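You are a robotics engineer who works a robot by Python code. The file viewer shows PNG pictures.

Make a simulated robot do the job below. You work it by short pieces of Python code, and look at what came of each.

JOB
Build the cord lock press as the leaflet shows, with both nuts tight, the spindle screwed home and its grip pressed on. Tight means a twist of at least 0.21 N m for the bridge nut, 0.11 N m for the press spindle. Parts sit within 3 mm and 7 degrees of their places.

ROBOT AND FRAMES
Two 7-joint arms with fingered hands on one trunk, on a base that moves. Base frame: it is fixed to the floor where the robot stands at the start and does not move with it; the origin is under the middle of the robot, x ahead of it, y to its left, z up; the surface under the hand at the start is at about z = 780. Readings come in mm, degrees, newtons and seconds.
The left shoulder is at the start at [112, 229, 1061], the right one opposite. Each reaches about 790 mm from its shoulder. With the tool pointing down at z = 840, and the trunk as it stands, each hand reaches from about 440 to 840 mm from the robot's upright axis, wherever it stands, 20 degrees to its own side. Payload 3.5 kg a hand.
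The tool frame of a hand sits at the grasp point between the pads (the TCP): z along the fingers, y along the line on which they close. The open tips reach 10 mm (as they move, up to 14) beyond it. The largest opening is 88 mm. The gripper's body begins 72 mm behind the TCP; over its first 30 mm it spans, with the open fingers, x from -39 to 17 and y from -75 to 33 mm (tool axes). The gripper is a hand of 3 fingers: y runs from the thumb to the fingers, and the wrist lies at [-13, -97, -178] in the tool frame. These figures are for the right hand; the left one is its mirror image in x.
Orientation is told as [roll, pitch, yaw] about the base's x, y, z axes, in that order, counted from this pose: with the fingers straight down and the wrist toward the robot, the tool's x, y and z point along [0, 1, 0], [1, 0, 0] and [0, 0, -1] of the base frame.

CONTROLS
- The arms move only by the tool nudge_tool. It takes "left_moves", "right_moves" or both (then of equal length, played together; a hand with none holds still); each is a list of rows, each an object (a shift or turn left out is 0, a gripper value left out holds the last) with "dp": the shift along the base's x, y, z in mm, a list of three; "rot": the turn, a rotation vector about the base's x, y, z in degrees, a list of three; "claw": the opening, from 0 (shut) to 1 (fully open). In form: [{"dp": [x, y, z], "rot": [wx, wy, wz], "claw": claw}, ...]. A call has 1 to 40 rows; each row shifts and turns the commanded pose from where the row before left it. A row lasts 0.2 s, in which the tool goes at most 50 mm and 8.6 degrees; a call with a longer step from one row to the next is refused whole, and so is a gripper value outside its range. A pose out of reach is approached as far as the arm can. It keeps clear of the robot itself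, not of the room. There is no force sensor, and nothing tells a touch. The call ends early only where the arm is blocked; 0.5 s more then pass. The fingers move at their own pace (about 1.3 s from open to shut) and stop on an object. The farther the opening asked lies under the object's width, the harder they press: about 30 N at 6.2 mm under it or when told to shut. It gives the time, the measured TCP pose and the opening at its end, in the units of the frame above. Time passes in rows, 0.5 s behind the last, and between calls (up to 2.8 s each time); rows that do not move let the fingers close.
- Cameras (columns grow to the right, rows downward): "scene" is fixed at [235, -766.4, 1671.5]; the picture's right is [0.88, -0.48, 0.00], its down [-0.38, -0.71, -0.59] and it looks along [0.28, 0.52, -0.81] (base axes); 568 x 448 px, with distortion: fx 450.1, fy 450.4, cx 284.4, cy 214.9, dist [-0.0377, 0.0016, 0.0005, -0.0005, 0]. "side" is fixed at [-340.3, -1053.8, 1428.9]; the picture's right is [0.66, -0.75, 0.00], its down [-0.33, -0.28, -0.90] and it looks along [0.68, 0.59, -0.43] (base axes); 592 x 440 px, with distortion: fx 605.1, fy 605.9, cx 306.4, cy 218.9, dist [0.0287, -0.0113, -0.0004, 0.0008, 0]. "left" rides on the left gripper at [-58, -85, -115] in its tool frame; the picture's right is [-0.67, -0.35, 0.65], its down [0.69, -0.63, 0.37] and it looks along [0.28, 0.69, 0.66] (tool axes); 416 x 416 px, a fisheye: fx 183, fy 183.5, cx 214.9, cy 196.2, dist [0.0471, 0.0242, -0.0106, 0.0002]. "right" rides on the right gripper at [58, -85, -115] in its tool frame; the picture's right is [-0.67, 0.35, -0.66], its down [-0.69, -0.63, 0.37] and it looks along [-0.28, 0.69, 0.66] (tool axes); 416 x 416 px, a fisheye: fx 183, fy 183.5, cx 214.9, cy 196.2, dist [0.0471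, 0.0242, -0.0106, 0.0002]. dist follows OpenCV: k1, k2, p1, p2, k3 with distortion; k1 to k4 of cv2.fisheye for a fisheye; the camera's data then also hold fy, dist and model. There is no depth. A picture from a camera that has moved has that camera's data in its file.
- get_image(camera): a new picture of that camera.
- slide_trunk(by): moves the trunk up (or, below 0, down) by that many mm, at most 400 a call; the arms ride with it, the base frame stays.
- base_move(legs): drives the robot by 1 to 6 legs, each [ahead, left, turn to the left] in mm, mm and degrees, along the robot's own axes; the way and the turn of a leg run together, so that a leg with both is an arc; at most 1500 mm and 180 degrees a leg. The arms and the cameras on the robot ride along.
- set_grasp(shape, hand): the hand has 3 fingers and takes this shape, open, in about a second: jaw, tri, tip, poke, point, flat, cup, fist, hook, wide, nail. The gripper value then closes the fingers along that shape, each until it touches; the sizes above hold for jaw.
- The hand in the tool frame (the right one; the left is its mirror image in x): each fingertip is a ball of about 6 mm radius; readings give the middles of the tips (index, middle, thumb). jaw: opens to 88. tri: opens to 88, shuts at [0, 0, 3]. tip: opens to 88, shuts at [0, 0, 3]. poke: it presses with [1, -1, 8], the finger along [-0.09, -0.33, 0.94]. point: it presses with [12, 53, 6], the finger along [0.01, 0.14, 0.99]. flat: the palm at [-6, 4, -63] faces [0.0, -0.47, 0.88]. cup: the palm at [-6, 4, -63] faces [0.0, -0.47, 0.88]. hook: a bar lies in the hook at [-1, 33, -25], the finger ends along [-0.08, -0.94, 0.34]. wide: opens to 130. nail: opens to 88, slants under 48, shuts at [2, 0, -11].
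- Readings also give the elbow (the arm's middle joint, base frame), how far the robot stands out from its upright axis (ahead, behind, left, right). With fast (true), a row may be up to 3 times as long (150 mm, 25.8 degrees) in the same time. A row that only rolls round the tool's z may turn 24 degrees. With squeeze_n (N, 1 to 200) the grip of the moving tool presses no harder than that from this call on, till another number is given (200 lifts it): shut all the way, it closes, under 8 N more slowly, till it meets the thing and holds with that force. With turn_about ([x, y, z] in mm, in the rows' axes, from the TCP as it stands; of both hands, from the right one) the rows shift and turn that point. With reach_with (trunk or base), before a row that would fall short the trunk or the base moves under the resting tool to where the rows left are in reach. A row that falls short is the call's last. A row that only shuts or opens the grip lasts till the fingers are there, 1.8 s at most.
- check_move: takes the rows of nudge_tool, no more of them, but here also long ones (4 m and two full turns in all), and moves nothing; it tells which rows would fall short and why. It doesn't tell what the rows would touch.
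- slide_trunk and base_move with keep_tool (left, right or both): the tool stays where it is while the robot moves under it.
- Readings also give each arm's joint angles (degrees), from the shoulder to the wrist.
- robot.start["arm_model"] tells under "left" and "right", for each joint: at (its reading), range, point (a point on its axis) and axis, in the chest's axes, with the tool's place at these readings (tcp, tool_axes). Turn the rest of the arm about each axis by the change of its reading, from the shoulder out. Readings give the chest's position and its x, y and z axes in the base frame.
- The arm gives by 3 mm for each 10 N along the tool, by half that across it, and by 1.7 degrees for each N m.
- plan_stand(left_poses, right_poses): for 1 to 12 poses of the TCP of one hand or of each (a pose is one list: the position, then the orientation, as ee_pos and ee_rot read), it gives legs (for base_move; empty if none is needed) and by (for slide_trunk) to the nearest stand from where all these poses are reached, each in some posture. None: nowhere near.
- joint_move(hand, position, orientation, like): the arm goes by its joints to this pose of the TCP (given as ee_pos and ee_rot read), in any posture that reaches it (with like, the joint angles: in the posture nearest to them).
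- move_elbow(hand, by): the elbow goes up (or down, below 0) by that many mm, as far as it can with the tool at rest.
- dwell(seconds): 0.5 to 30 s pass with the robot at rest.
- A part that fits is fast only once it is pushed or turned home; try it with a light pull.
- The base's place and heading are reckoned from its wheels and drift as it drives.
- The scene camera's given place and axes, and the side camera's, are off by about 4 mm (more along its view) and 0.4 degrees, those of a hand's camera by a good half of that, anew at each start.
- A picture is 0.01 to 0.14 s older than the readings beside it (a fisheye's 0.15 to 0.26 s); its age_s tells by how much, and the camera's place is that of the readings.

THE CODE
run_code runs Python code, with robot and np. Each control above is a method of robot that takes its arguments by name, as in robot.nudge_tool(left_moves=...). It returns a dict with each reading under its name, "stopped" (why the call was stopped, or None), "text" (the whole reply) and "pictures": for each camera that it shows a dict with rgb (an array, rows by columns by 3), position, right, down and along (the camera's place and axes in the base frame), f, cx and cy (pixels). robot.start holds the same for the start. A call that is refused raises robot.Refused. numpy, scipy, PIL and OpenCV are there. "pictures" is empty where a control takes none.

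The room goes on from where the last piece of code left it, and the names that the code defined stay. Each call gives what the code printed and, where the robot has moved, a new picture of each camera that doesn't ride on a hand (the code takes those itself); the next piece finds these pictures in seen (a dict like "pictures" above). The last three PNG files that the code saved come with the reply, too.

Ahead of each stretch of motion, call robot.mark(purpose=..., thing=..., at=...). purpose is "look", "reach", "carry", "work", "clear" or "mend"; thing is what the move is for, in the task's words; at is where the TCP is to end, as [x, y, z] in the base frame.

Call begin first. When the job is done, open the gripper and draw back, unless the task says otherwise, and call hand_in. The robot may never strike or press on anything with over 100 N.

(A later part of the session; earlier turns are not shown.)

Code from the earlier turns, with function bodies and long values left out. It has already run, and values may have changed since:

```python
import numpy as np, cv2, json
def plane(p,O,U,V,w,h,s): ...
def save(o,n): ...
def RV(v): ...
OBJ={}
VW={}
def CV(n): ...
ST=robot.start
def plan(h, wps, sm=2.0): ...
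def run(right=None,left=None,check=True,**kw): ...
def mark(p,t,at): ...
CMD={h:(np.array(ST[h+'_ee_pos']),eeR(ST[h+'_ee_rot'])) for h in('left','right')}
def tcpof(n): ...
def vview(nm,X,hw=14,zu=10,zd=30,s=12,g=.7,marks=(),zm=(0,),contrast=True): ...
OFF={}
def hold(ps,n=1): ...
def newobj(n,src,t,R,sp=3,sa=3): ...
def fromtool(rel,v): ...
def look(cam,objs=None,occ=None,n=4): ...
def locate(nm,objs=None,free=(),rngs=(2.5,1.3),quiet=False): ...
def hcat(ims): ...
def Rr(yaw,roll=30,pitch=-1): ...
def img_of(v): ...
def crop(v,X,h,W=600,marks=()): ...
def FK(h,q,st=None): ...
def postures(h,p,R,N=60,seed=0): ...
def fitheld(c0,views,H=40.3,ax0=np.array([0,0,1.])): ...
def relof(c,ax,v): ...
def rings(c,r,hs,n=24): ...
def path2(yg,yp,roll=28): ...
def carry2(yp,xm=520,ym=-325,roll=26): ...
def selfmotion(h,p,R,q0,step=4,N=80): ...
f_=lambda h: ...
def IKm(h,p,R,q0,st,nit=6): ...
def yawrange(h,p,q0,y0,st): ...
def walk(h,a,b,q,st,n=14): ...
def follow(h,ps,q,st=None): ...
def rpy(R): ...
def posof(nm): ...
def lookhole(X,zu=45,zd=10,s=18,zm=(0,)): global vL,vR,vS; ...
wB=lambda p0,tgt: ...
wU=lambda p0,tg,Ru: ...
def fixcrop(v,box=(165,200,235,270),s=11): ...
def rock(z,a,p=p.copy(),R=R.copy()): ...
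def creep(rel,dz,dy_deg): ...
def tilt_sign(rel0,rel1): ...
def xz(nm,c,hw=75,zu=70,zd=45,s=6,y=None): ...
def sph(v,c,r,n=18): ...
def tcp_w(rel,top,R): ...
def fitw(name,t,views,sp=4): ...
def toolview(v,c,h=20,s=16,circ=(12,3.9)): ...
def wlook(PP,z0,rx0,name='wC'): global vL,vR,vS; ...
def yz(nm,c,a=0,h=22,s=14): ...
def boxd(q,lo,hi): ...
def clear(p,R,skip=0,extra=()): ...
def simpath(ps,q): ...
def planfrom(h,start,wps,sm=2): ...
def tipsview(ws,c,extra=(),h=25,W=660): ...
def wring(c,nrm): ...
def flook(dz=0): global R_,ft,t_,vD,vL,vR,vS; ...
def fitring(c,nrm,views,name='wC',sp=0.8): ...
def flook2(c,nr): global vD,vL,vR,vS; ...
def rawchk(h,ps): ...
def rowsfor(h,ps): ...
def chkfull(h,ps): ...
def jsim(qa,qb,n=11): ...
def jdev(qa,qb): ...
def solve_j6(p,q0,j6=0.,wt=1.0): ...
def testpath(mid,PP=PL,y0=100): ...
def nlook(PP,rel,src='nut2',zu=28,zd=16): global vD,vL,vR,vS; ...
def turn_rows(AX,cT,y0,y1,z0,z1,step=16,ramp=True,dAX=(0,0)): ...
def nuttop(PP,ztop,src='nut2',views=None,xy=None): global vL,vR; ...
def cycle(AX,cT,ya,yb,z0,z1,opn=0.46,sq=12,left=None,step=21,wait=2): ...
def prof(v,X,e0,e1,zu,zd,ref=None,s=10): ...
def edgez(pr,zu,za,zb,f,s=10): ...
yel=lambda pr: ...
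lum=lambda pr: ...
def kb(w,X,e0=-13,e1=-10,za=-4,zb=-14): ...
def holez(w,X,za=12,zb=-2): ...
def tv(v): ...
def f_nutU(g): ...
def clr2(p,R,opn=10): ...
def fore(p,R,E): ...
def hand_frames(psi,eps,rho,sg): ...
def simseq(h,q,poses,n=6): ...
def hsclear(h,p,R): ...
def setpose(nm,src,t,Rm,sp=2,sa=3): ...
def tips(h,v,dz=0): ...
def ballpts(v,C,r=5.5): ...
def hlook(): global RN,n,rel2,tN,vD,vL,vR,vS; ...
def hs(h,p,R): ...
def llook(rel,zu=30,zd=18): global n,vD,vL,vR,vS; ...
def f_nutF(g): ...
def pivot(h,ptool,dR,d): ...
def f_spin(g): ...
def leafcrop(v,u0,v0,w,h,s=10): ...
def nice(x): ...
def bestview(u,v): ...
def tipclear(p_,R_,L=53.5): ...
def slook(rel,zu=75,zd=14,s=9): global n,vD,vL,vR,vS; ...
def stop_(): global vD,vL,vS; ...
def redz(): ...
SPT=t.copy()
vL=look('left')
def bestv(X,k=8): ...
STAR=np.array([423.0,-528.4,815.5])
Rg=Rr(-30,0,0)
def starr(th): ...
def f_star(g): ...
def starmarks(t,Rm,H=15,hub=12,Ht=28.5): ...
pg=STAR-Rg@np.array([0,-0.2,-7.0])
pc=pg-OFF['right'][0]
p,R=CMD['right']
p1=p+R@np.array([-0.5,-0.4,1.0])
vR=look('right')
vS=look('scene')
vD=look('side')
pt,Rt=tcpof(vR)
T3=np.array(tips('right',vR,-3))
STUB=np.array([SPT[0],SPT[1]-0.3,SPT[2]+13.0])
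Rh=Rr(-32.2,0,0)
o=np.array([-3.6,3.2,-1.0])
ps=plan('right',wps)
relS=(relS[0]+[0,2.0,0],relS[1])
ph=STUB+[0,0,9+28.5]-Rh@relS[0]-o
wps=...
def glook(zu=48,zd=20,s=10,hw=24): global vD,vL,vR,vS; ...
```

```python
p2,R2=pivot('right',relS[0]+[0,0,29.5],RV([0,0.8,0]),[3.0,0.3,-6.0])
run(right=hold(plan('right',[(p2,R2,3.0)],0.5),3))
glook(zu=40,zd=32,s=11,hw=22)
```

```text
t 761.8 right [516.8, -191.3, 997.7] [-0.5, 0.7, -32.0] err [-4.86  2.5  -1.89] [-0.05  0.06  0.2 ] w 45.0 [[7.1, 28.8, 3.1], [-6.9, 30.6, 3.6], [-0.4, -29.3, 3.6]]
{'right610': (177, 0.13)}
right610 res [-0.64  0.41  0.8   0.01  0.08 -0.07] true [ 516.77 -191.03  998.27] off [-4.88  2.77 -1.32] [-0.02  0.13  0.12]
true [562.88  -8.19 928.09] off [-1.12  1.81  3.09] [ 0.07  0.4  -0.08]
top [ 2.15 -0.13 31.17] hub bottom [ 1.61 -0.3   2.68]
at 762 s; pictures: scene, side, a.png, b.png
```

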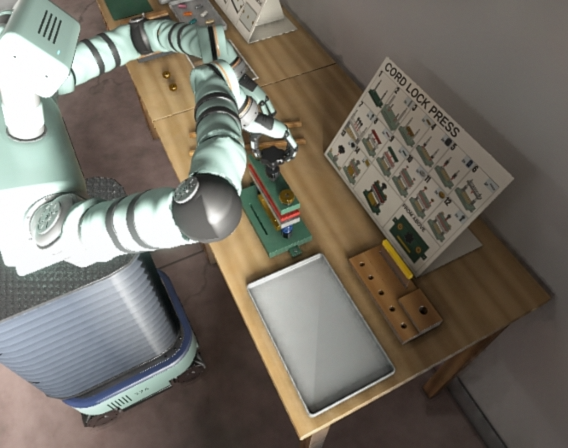

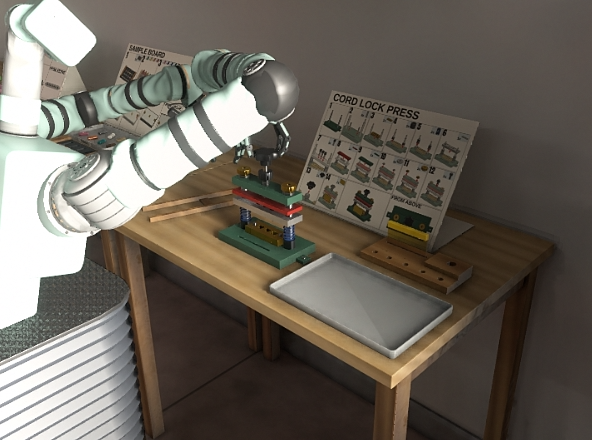

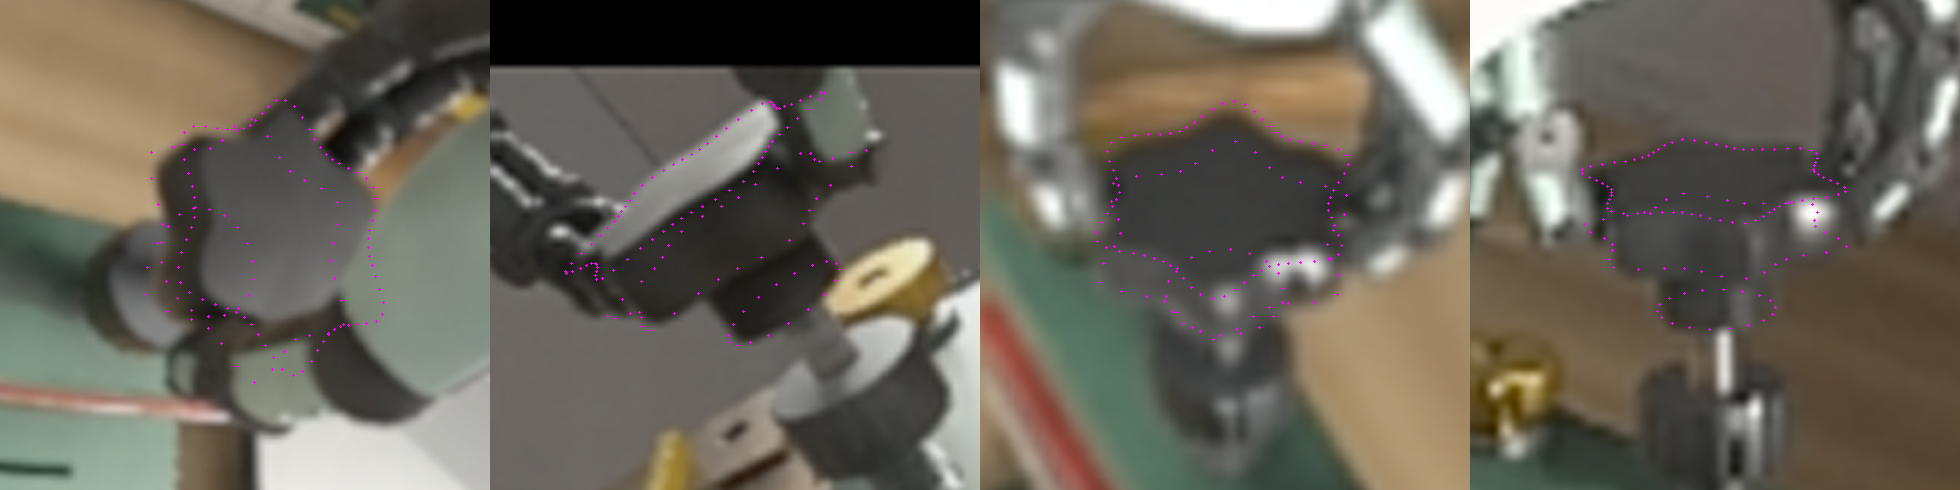

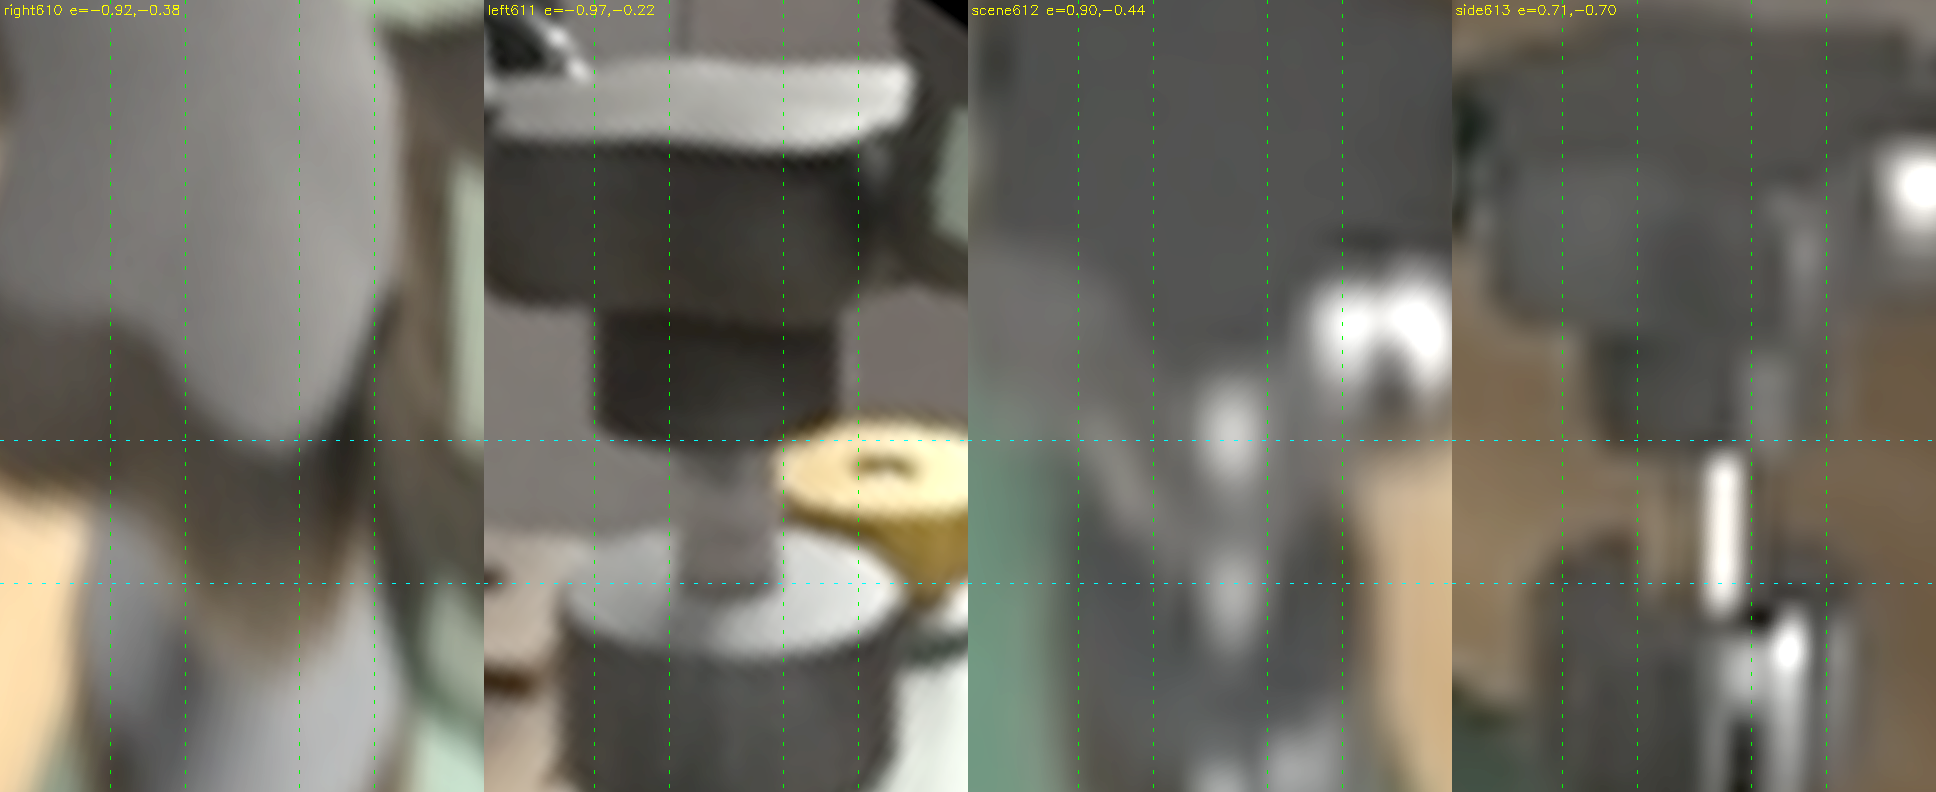

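```python
p,R=CMD['right']
run(right=hold([[p+[-1.0,1.4,0],R,None]],3))
glook(zu=40,zd=32,s=11,hw=22)
def prof2(w,z0,z1,hw=20,s=10):
    o=vview(w,STUB,hw=hw,zu=z1,zd=-z0,s=s,zm=(),contrast=False,g=1).astype(float); return o
def hubedges(w,z0,z1):
    q=CV(w); X=STUB; d=X-q['position']; d[2]=0; d/=np.linalg.norm(d); e=np.array([d[1],-d[0],0])
    o=plane(q,X-e*22+[0,0,z1],e,[0,0,-1],44,z1-z0,10).astype(float).mean(0)
    return o
import matplotlib
for w in (vL,vD):
    for nm,(a,b) in (('hub',(2.5,7)),('head',(-26,-19))):
        o=hubedges(w,a,b); f=o[:,0]-o[:,2] if w==vD else o.mean(1); g=np.gradient(cv2.GaussianBlur(f[None],(0,0),4)[0])
        i0=np.argmin(g[:180]); i1=260+np.argmax(g[260:]); print(w,nm,round(i0/10-22,2),round(i1/10-22,2),'centre',round((i0+i1)/20-22,2))
```

```text
t 762.7 right [516.9, -190.1, 997.3] [-0.5, 0.7, -32.0] err [-3.76  2.3  -2.29] [-0.05  0.06  0.2 ] w 45.0 [[7.1, 28.8, 3.1], [-6.9, 30.6, 3.6], [-0.4, -29.3, 3.6]]
{'right614': (178, 0.14)}
right614 res [-1.09  0.31  0.69  0.01  0.12 -0.11] true [ 515.84 -189.18  998.59] off [-4.82  3.22 -1.01] [-0.03  0.13  0.12]
true [562.91  -8.14 928.06] off [-1.09  1.86  3.06] [ 0.06  0.41 -0.09]
top [ 1.21  1.73 31.49] hub bottom [0.67 1.55 2.99]
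Traceback (most recent call last):
  File "code322", line 10, in <module>
    import matplotlib
ModuleNotFoundError: No module named 'matplotlib'
at 763 s; pictures: scene, side, a.png, b.png
```

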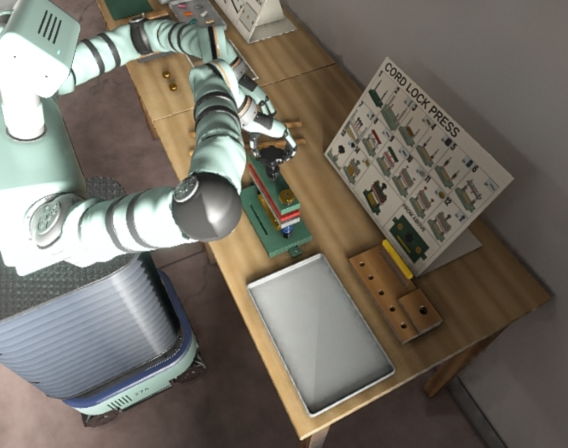

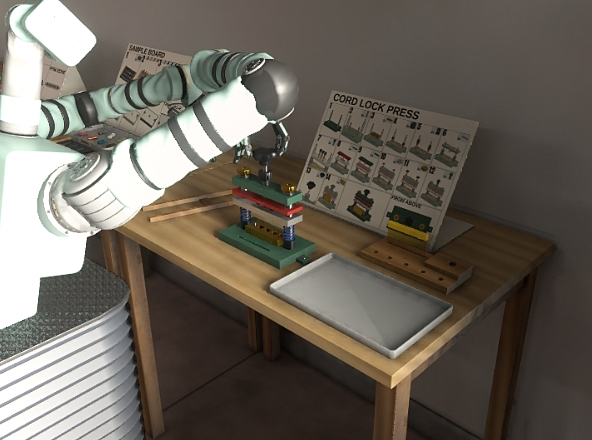

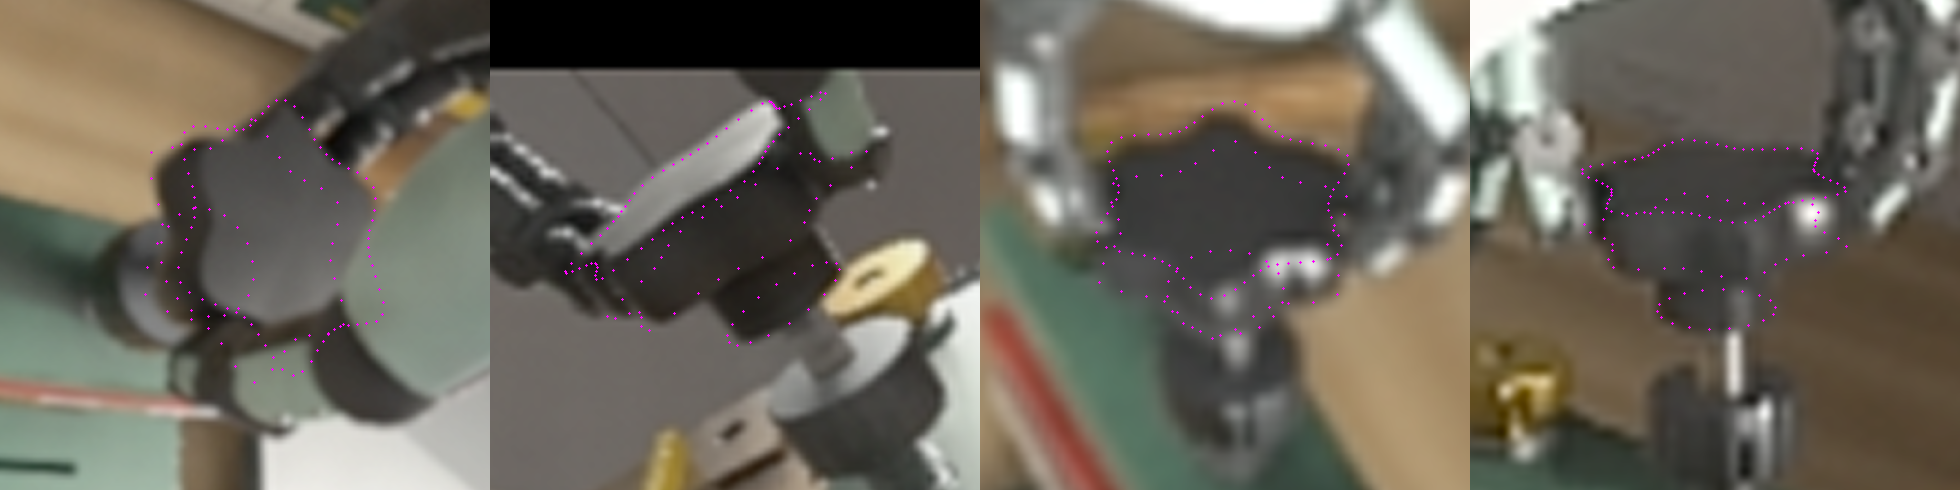

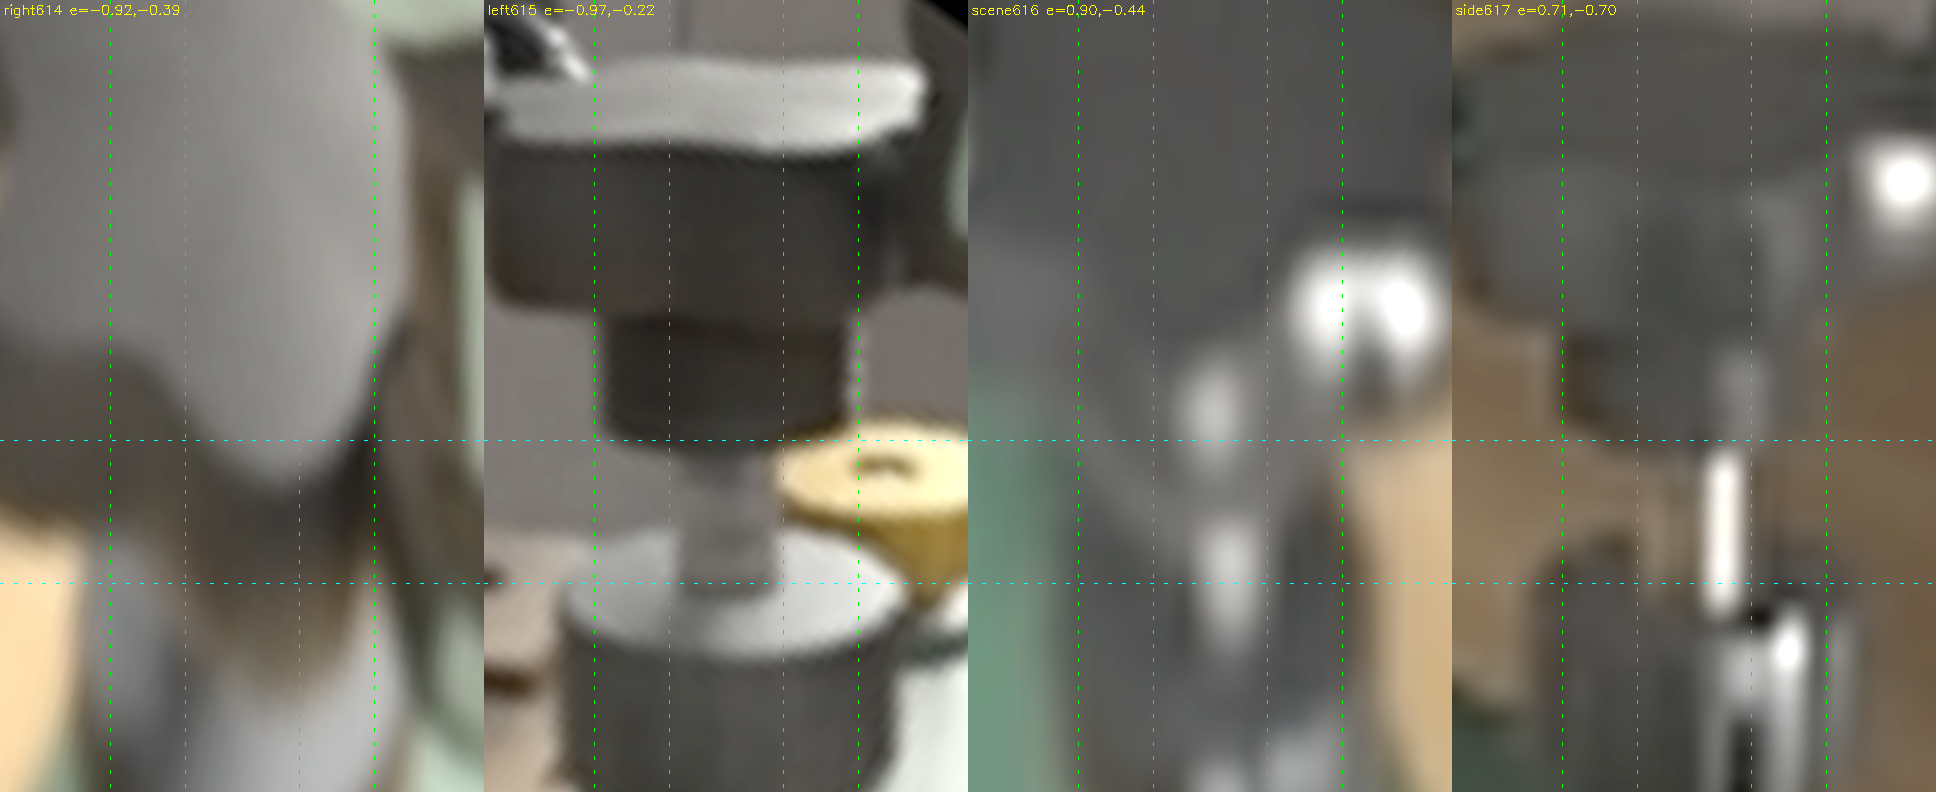

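```python
p,R=CMD['right']
run(right=hold([[p+[0.2,-0.8,-dz],R,None] for dz in (0.6,2.5,4.3,6)],3))
glook(zu=40,zd=32,s=11,hw=22)
```

```text
t 764.2 right [516.4, -190.3, 992.3] [-0.5, 0.7, -32.0] err [-4.46  2.9  -1.29] [-0.05  0.06  0.2 ] w 45.0 [[7.1, 28.8, 3.1], [-7.6, 29.5, 2.7], [-0.4, -29.3, 3.6]]
{'right618': (173, 0.13)}
right618 res [-0.81 -0.24  0.55  0.03  0.13 -0.03] true [ 516.22 -189.98  992.92] off [-4.64  3.22 -0.67] [-0.02  0.12  0.12]
true [562.92  -8.29 928.02] off [-1.08  1.71  3.02] [ 0.07  0.4  -0.08]
top [ 1.59  0.93 25.82] hub bottom [ 1.05  0.75 -2.67]
at 764 s; pictures: scene, side, a.png, b.png
```

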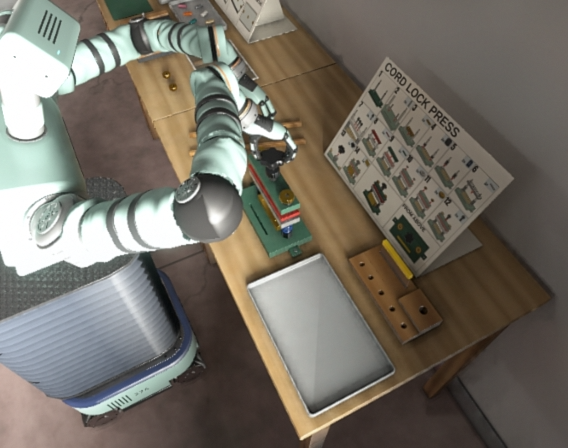

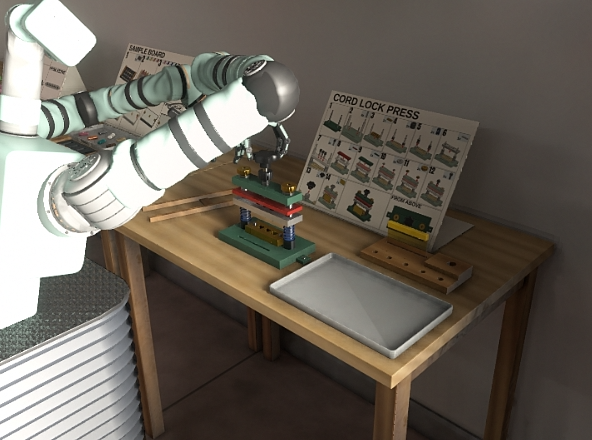

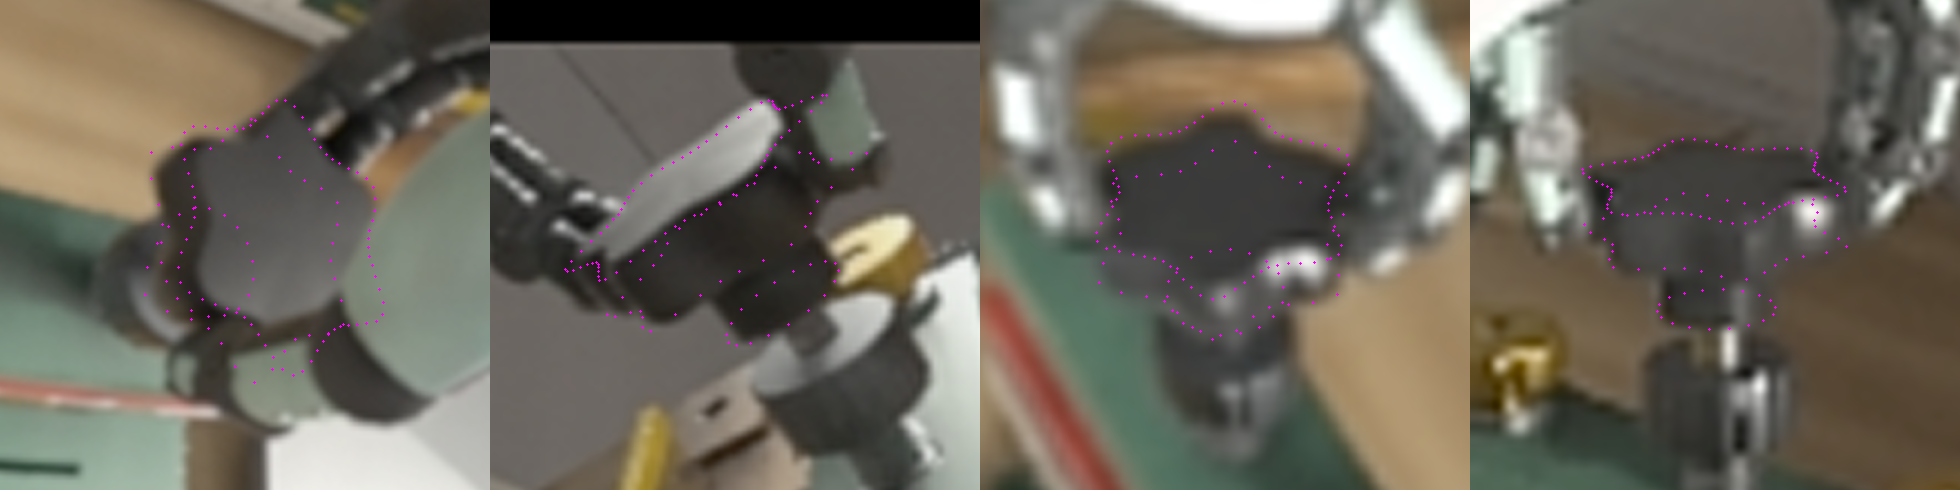

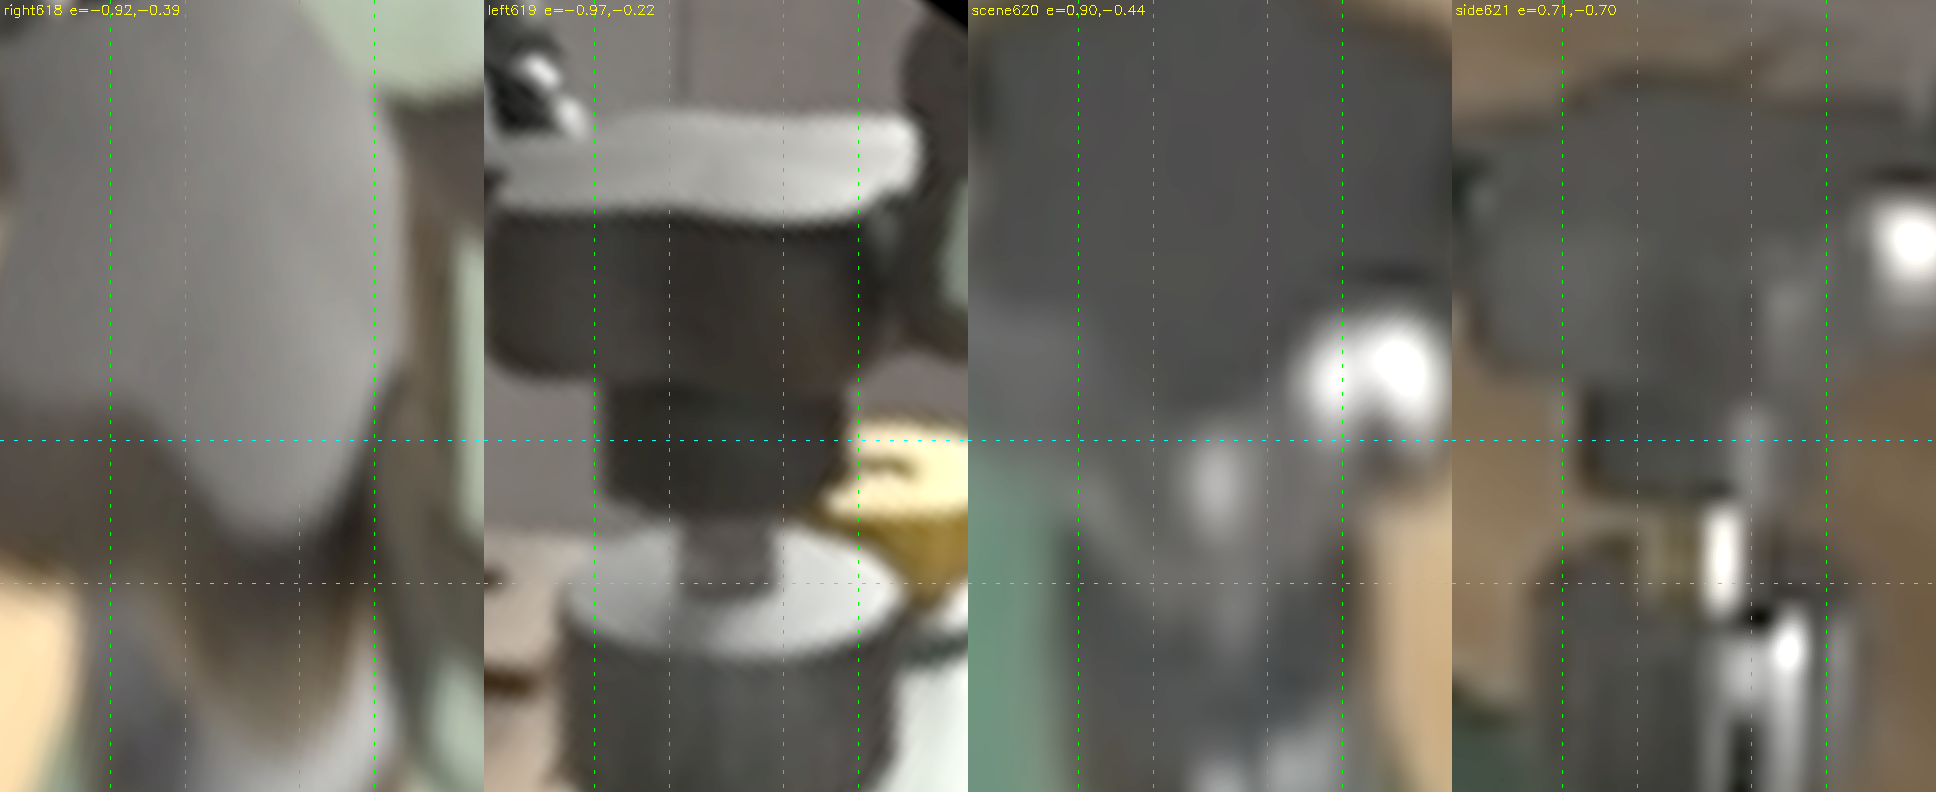

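```python
mark('work','spindle grip',list(CMD['right'][0]-[0,0,10]))
p,R=CMD['right']
run(right=hold([[p+[-0.1,0,-dz],R,None] for dz in (1.8,3.6,5.3,7)],3))
glook(zu=40,zd=32,s=11,hw=22)
```

```text
t 765.7 right [515.4, -191.4, 987.0] [-0.5, 0.6, -32.0] err [-5.36  1.8   0.41] [-0.1  -0.03  0.2 ] w 45.0 [[7.1, 28.8, 3.1], [-7.6, 29.5, 2.7], [-0.4, -29.3, 3.6]]
{'right622': (173, 0.12)}
right622 res [-0.97  0.97  0.15  0.05  0.08 -0.03] true [ 515.1  -190.48  986.9 ] off [-5.66  2.72  0.3 ] [-0.03  0.05  0.17]
true [563.05  -8.34 928.05] off [-0.95  1.66  3.05] [ 0.09  0.43 -0.08]
top [ 0.46  0.43 19.8 ] hub bottom [-0.03  0.25 -8.69]
at 766 s; pictures: scene, side, a.png, b.png
```

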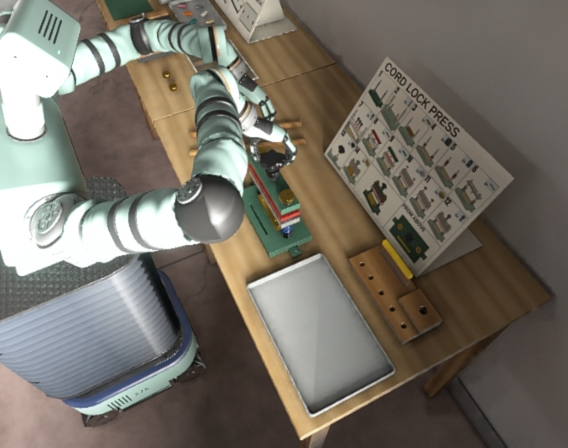

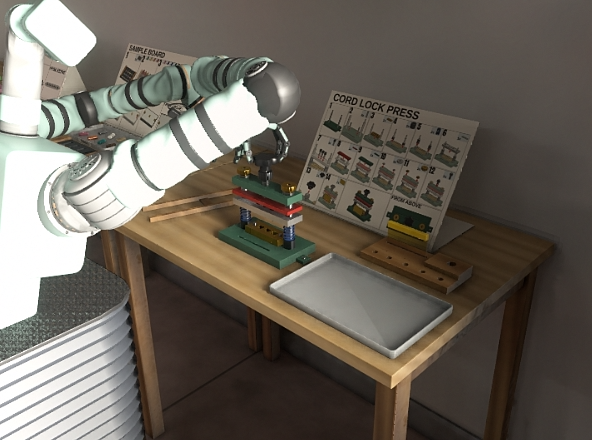

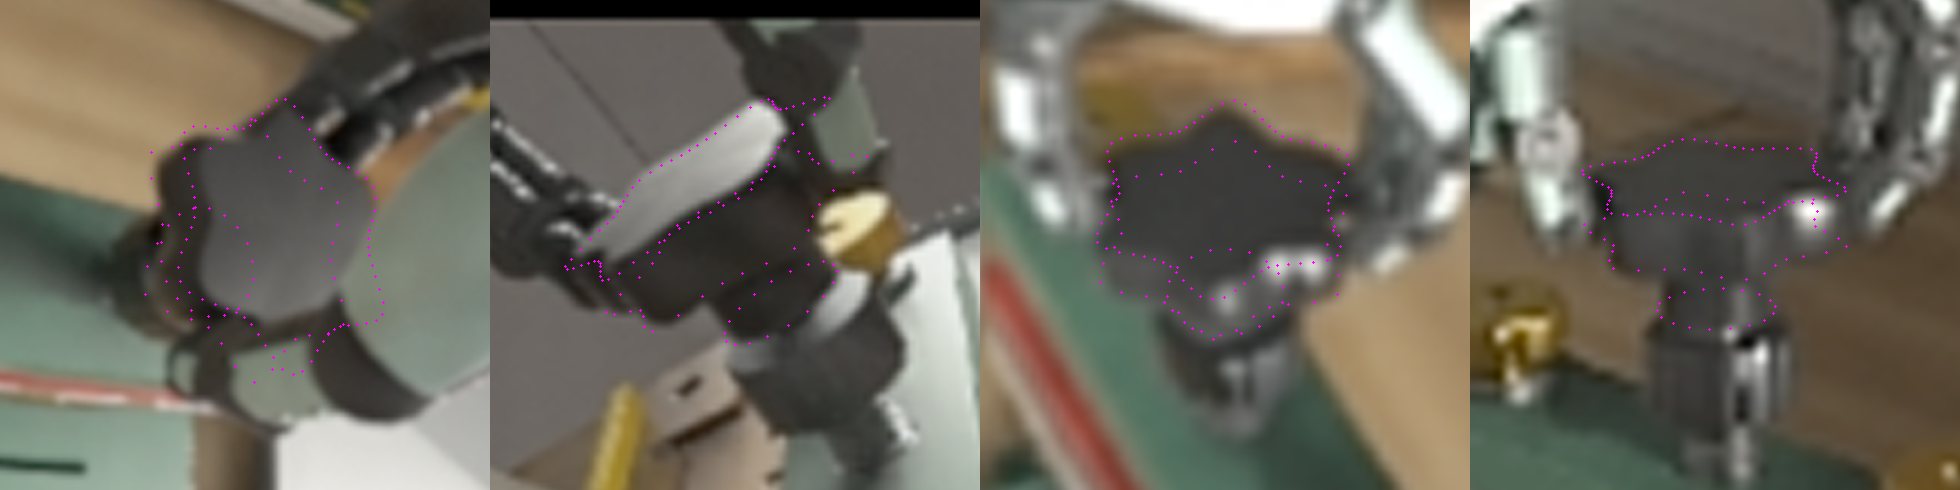

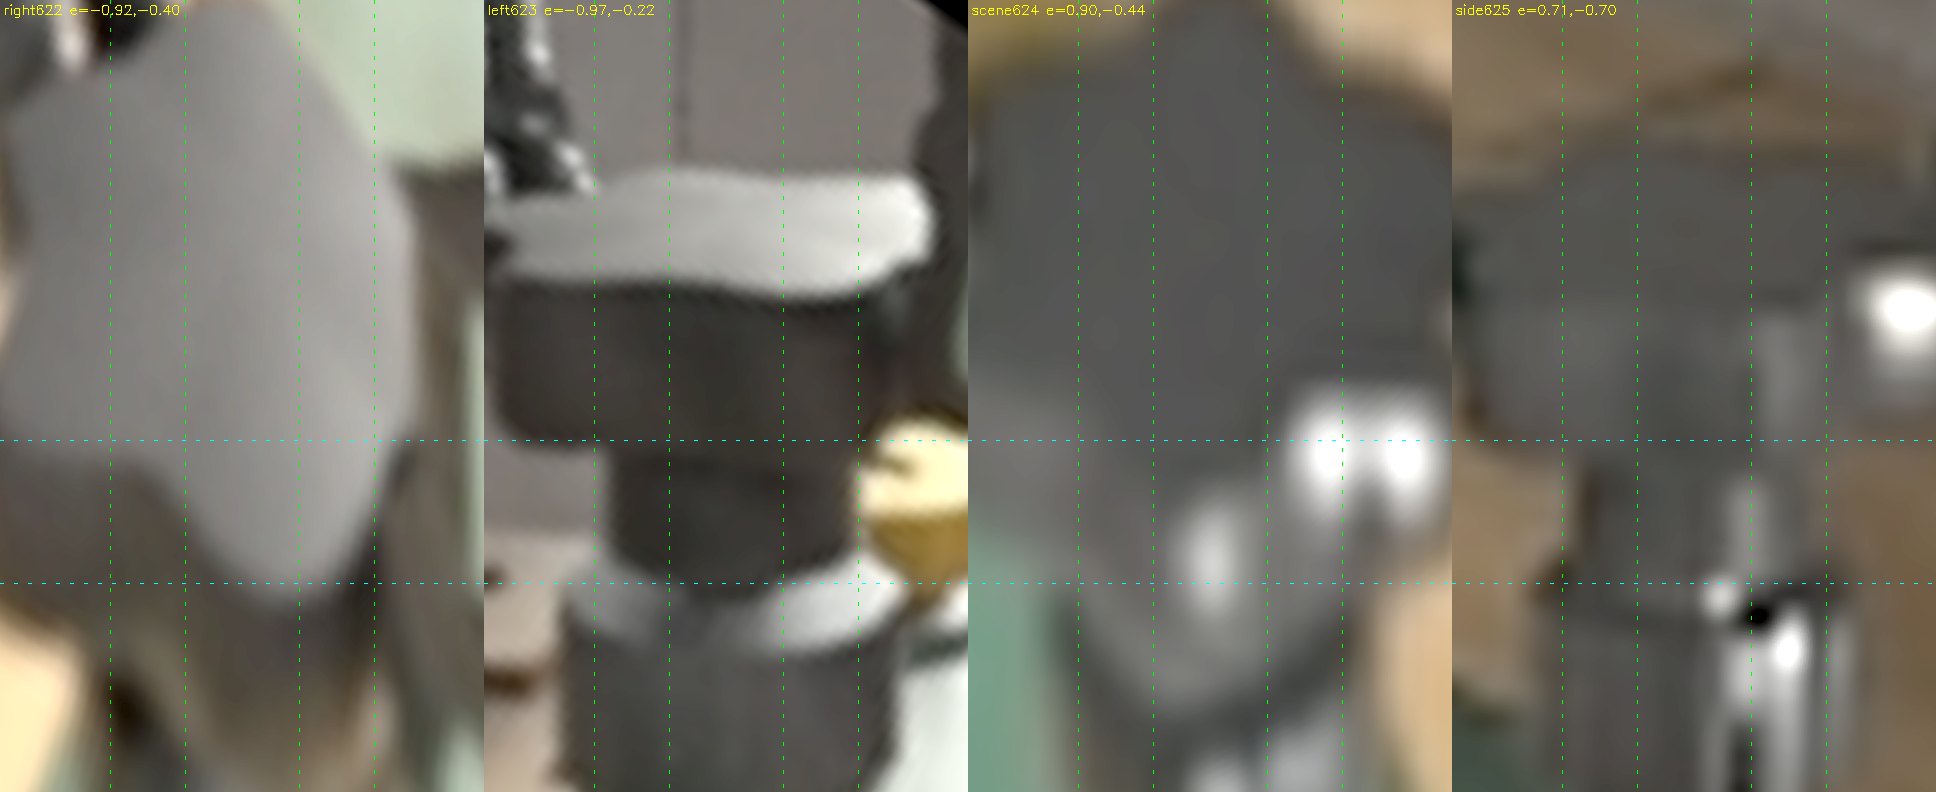

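```python
p,R=CMD['right']
run(right=hold([[p+[0.3,0,-dz],R,0.0] for dz in (1,3,5,7,9)],3),squeeze_n=22)
glook(zu=40,zd=32,s=11,hw=22)
```

```text
t 767.4 right [516.6, -191.1, 982.4] [-0.4, 0.4, -32.0] err [-4.46  2.1   4.81] [-0.12 -0.25  0.2 ] w 41.7 [[7.1, 28.8, 3.1], [-8.0, 30.9, 2.9], [0.3, -28.8, 2.5]]
{'right626': (176, 0.15)}
right626 res [-1.29  0.59 -0.06  0.04 -0.   -0.09] true [ 515.28 -189.94  982.19] off [-5.78  3.26  4.6 ] [-0.08 -0.24  0.13]
true [562.27  -8.01 928.02] off [-1.73  1.99  3.02] [ 0.03  0.38 -0.09]
top [ 0.61  0.97 15.1 ] hub bottom [  0.25   0.77 -13.39]
at 767 s; pictures: scene, side, a.png, b.png
```

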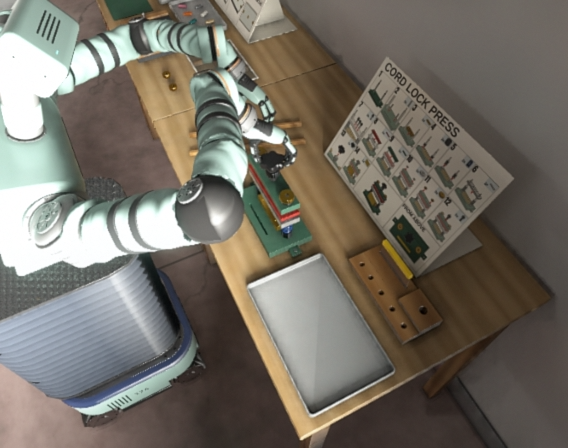

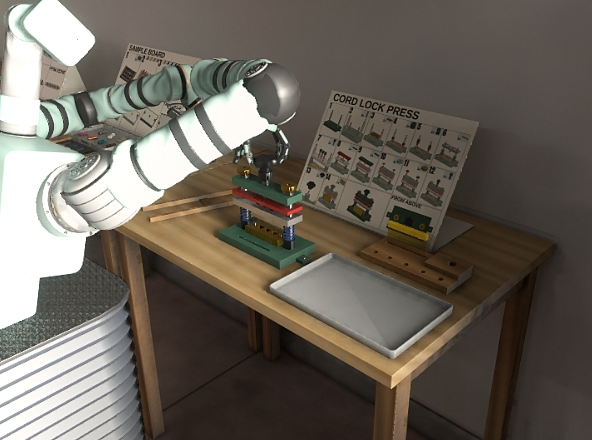

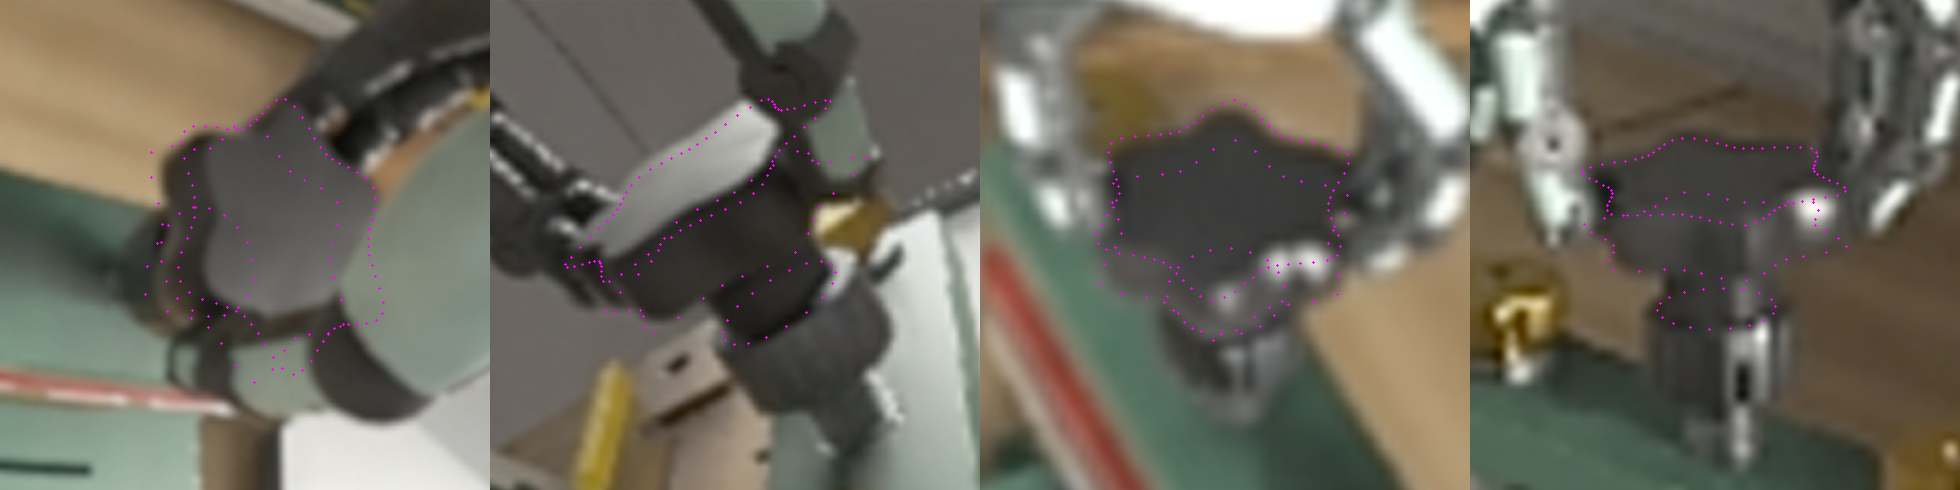

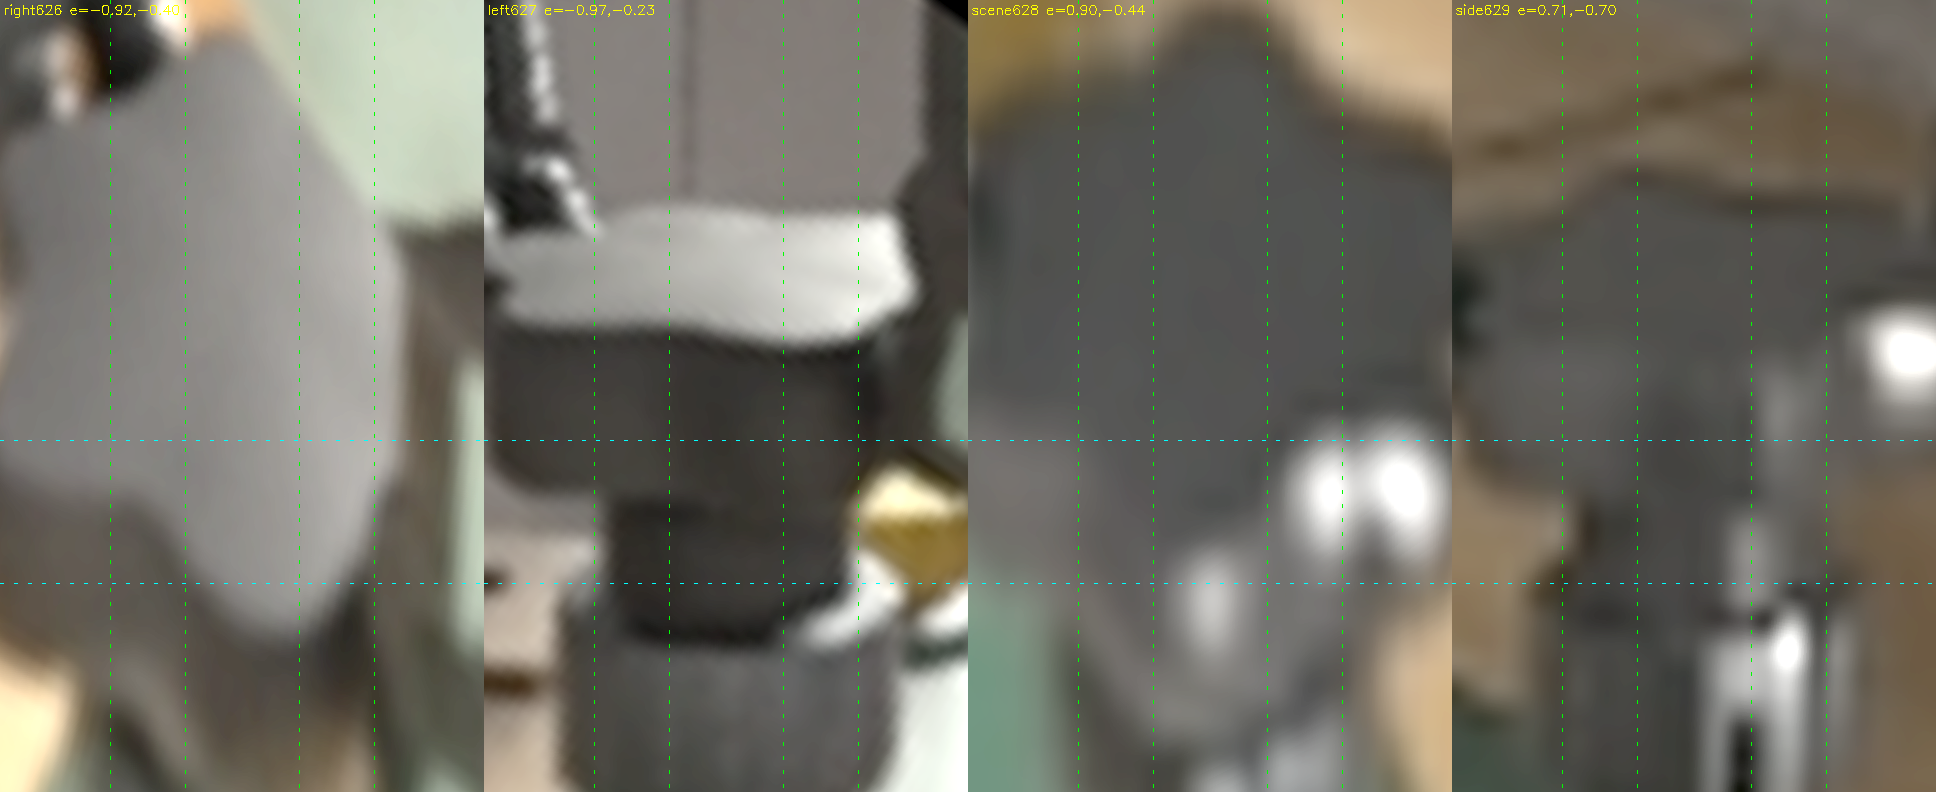

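```python
def starz(w):
    q=CV(w); X=STUB; d=X-q['position']; d[2]=0; d/=np.linalg.norm(d); e=np.array([d[1],-d[0],0])
    o=plane(q,X-e*8+[0,0,36],e,[0,0,-1],16,40,10).astype(float).mean((1,2)); g=np.gradient(cv2.GaussianBlur(o[None],(0,0),3)[0])
    def sub(i,g): return i+(g[i-1]-g[i+1])/(2*(g[i-1]-2*g[i]+g[i+1]))
    return round(36-sub(np.argmax(g[5:-5])+5,g)/10,2),round(36-sub(np.argmin(g[5:-5])+5,g)/10,2)
print([(w,starz(w)) for w in ('left619','left623',vL)])
p,R=CMD['right']
run(right=hold([[p+[0,0,-dz],R,None] for dz in (2,4.5)],2))
glook(zu=40,zd=32,s=11,hw=22); print(starz(vL))
```

```text
[('left619', (np.float64(29.58), np.float64(20.52))), ('left623', (np.float64(24.18), np.float64(14.05))), ('left627', (np.float64(20.78), np.float64(9.7)))]
t 768.5 right [516.3, -190.0, 979.6] [-0.3, 0.2, -32.2] err [-4.76  3.2   6.51] [-0.15 -0.47  0.  ] w 41.8 [[7.1, 28.8, 3.1], [-8.0, 30.9, 2.9], [0.6, -28.0, 2.1]]
{'right630': (171, 0.1)}
right630 res [-1.41  0.37  1.07  0.02  0.08 -0.04] true [ 515.48 -189.36  981.3 ] off [-5.57  3.85  8.21] [-0.09 -0.41  0.01]
true [561.91  -7.66 928.13] off [-2.09  2.34  3.13] [ 0.01  0.36 -0.09]
top [ 0.79  1.56 14.22] hub bottom [  0.52   1.35 -14.28]
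(np.float64(20.74), np.float64(9.67))
at 769 s; pictures: scene, side, a.png, b.png
```

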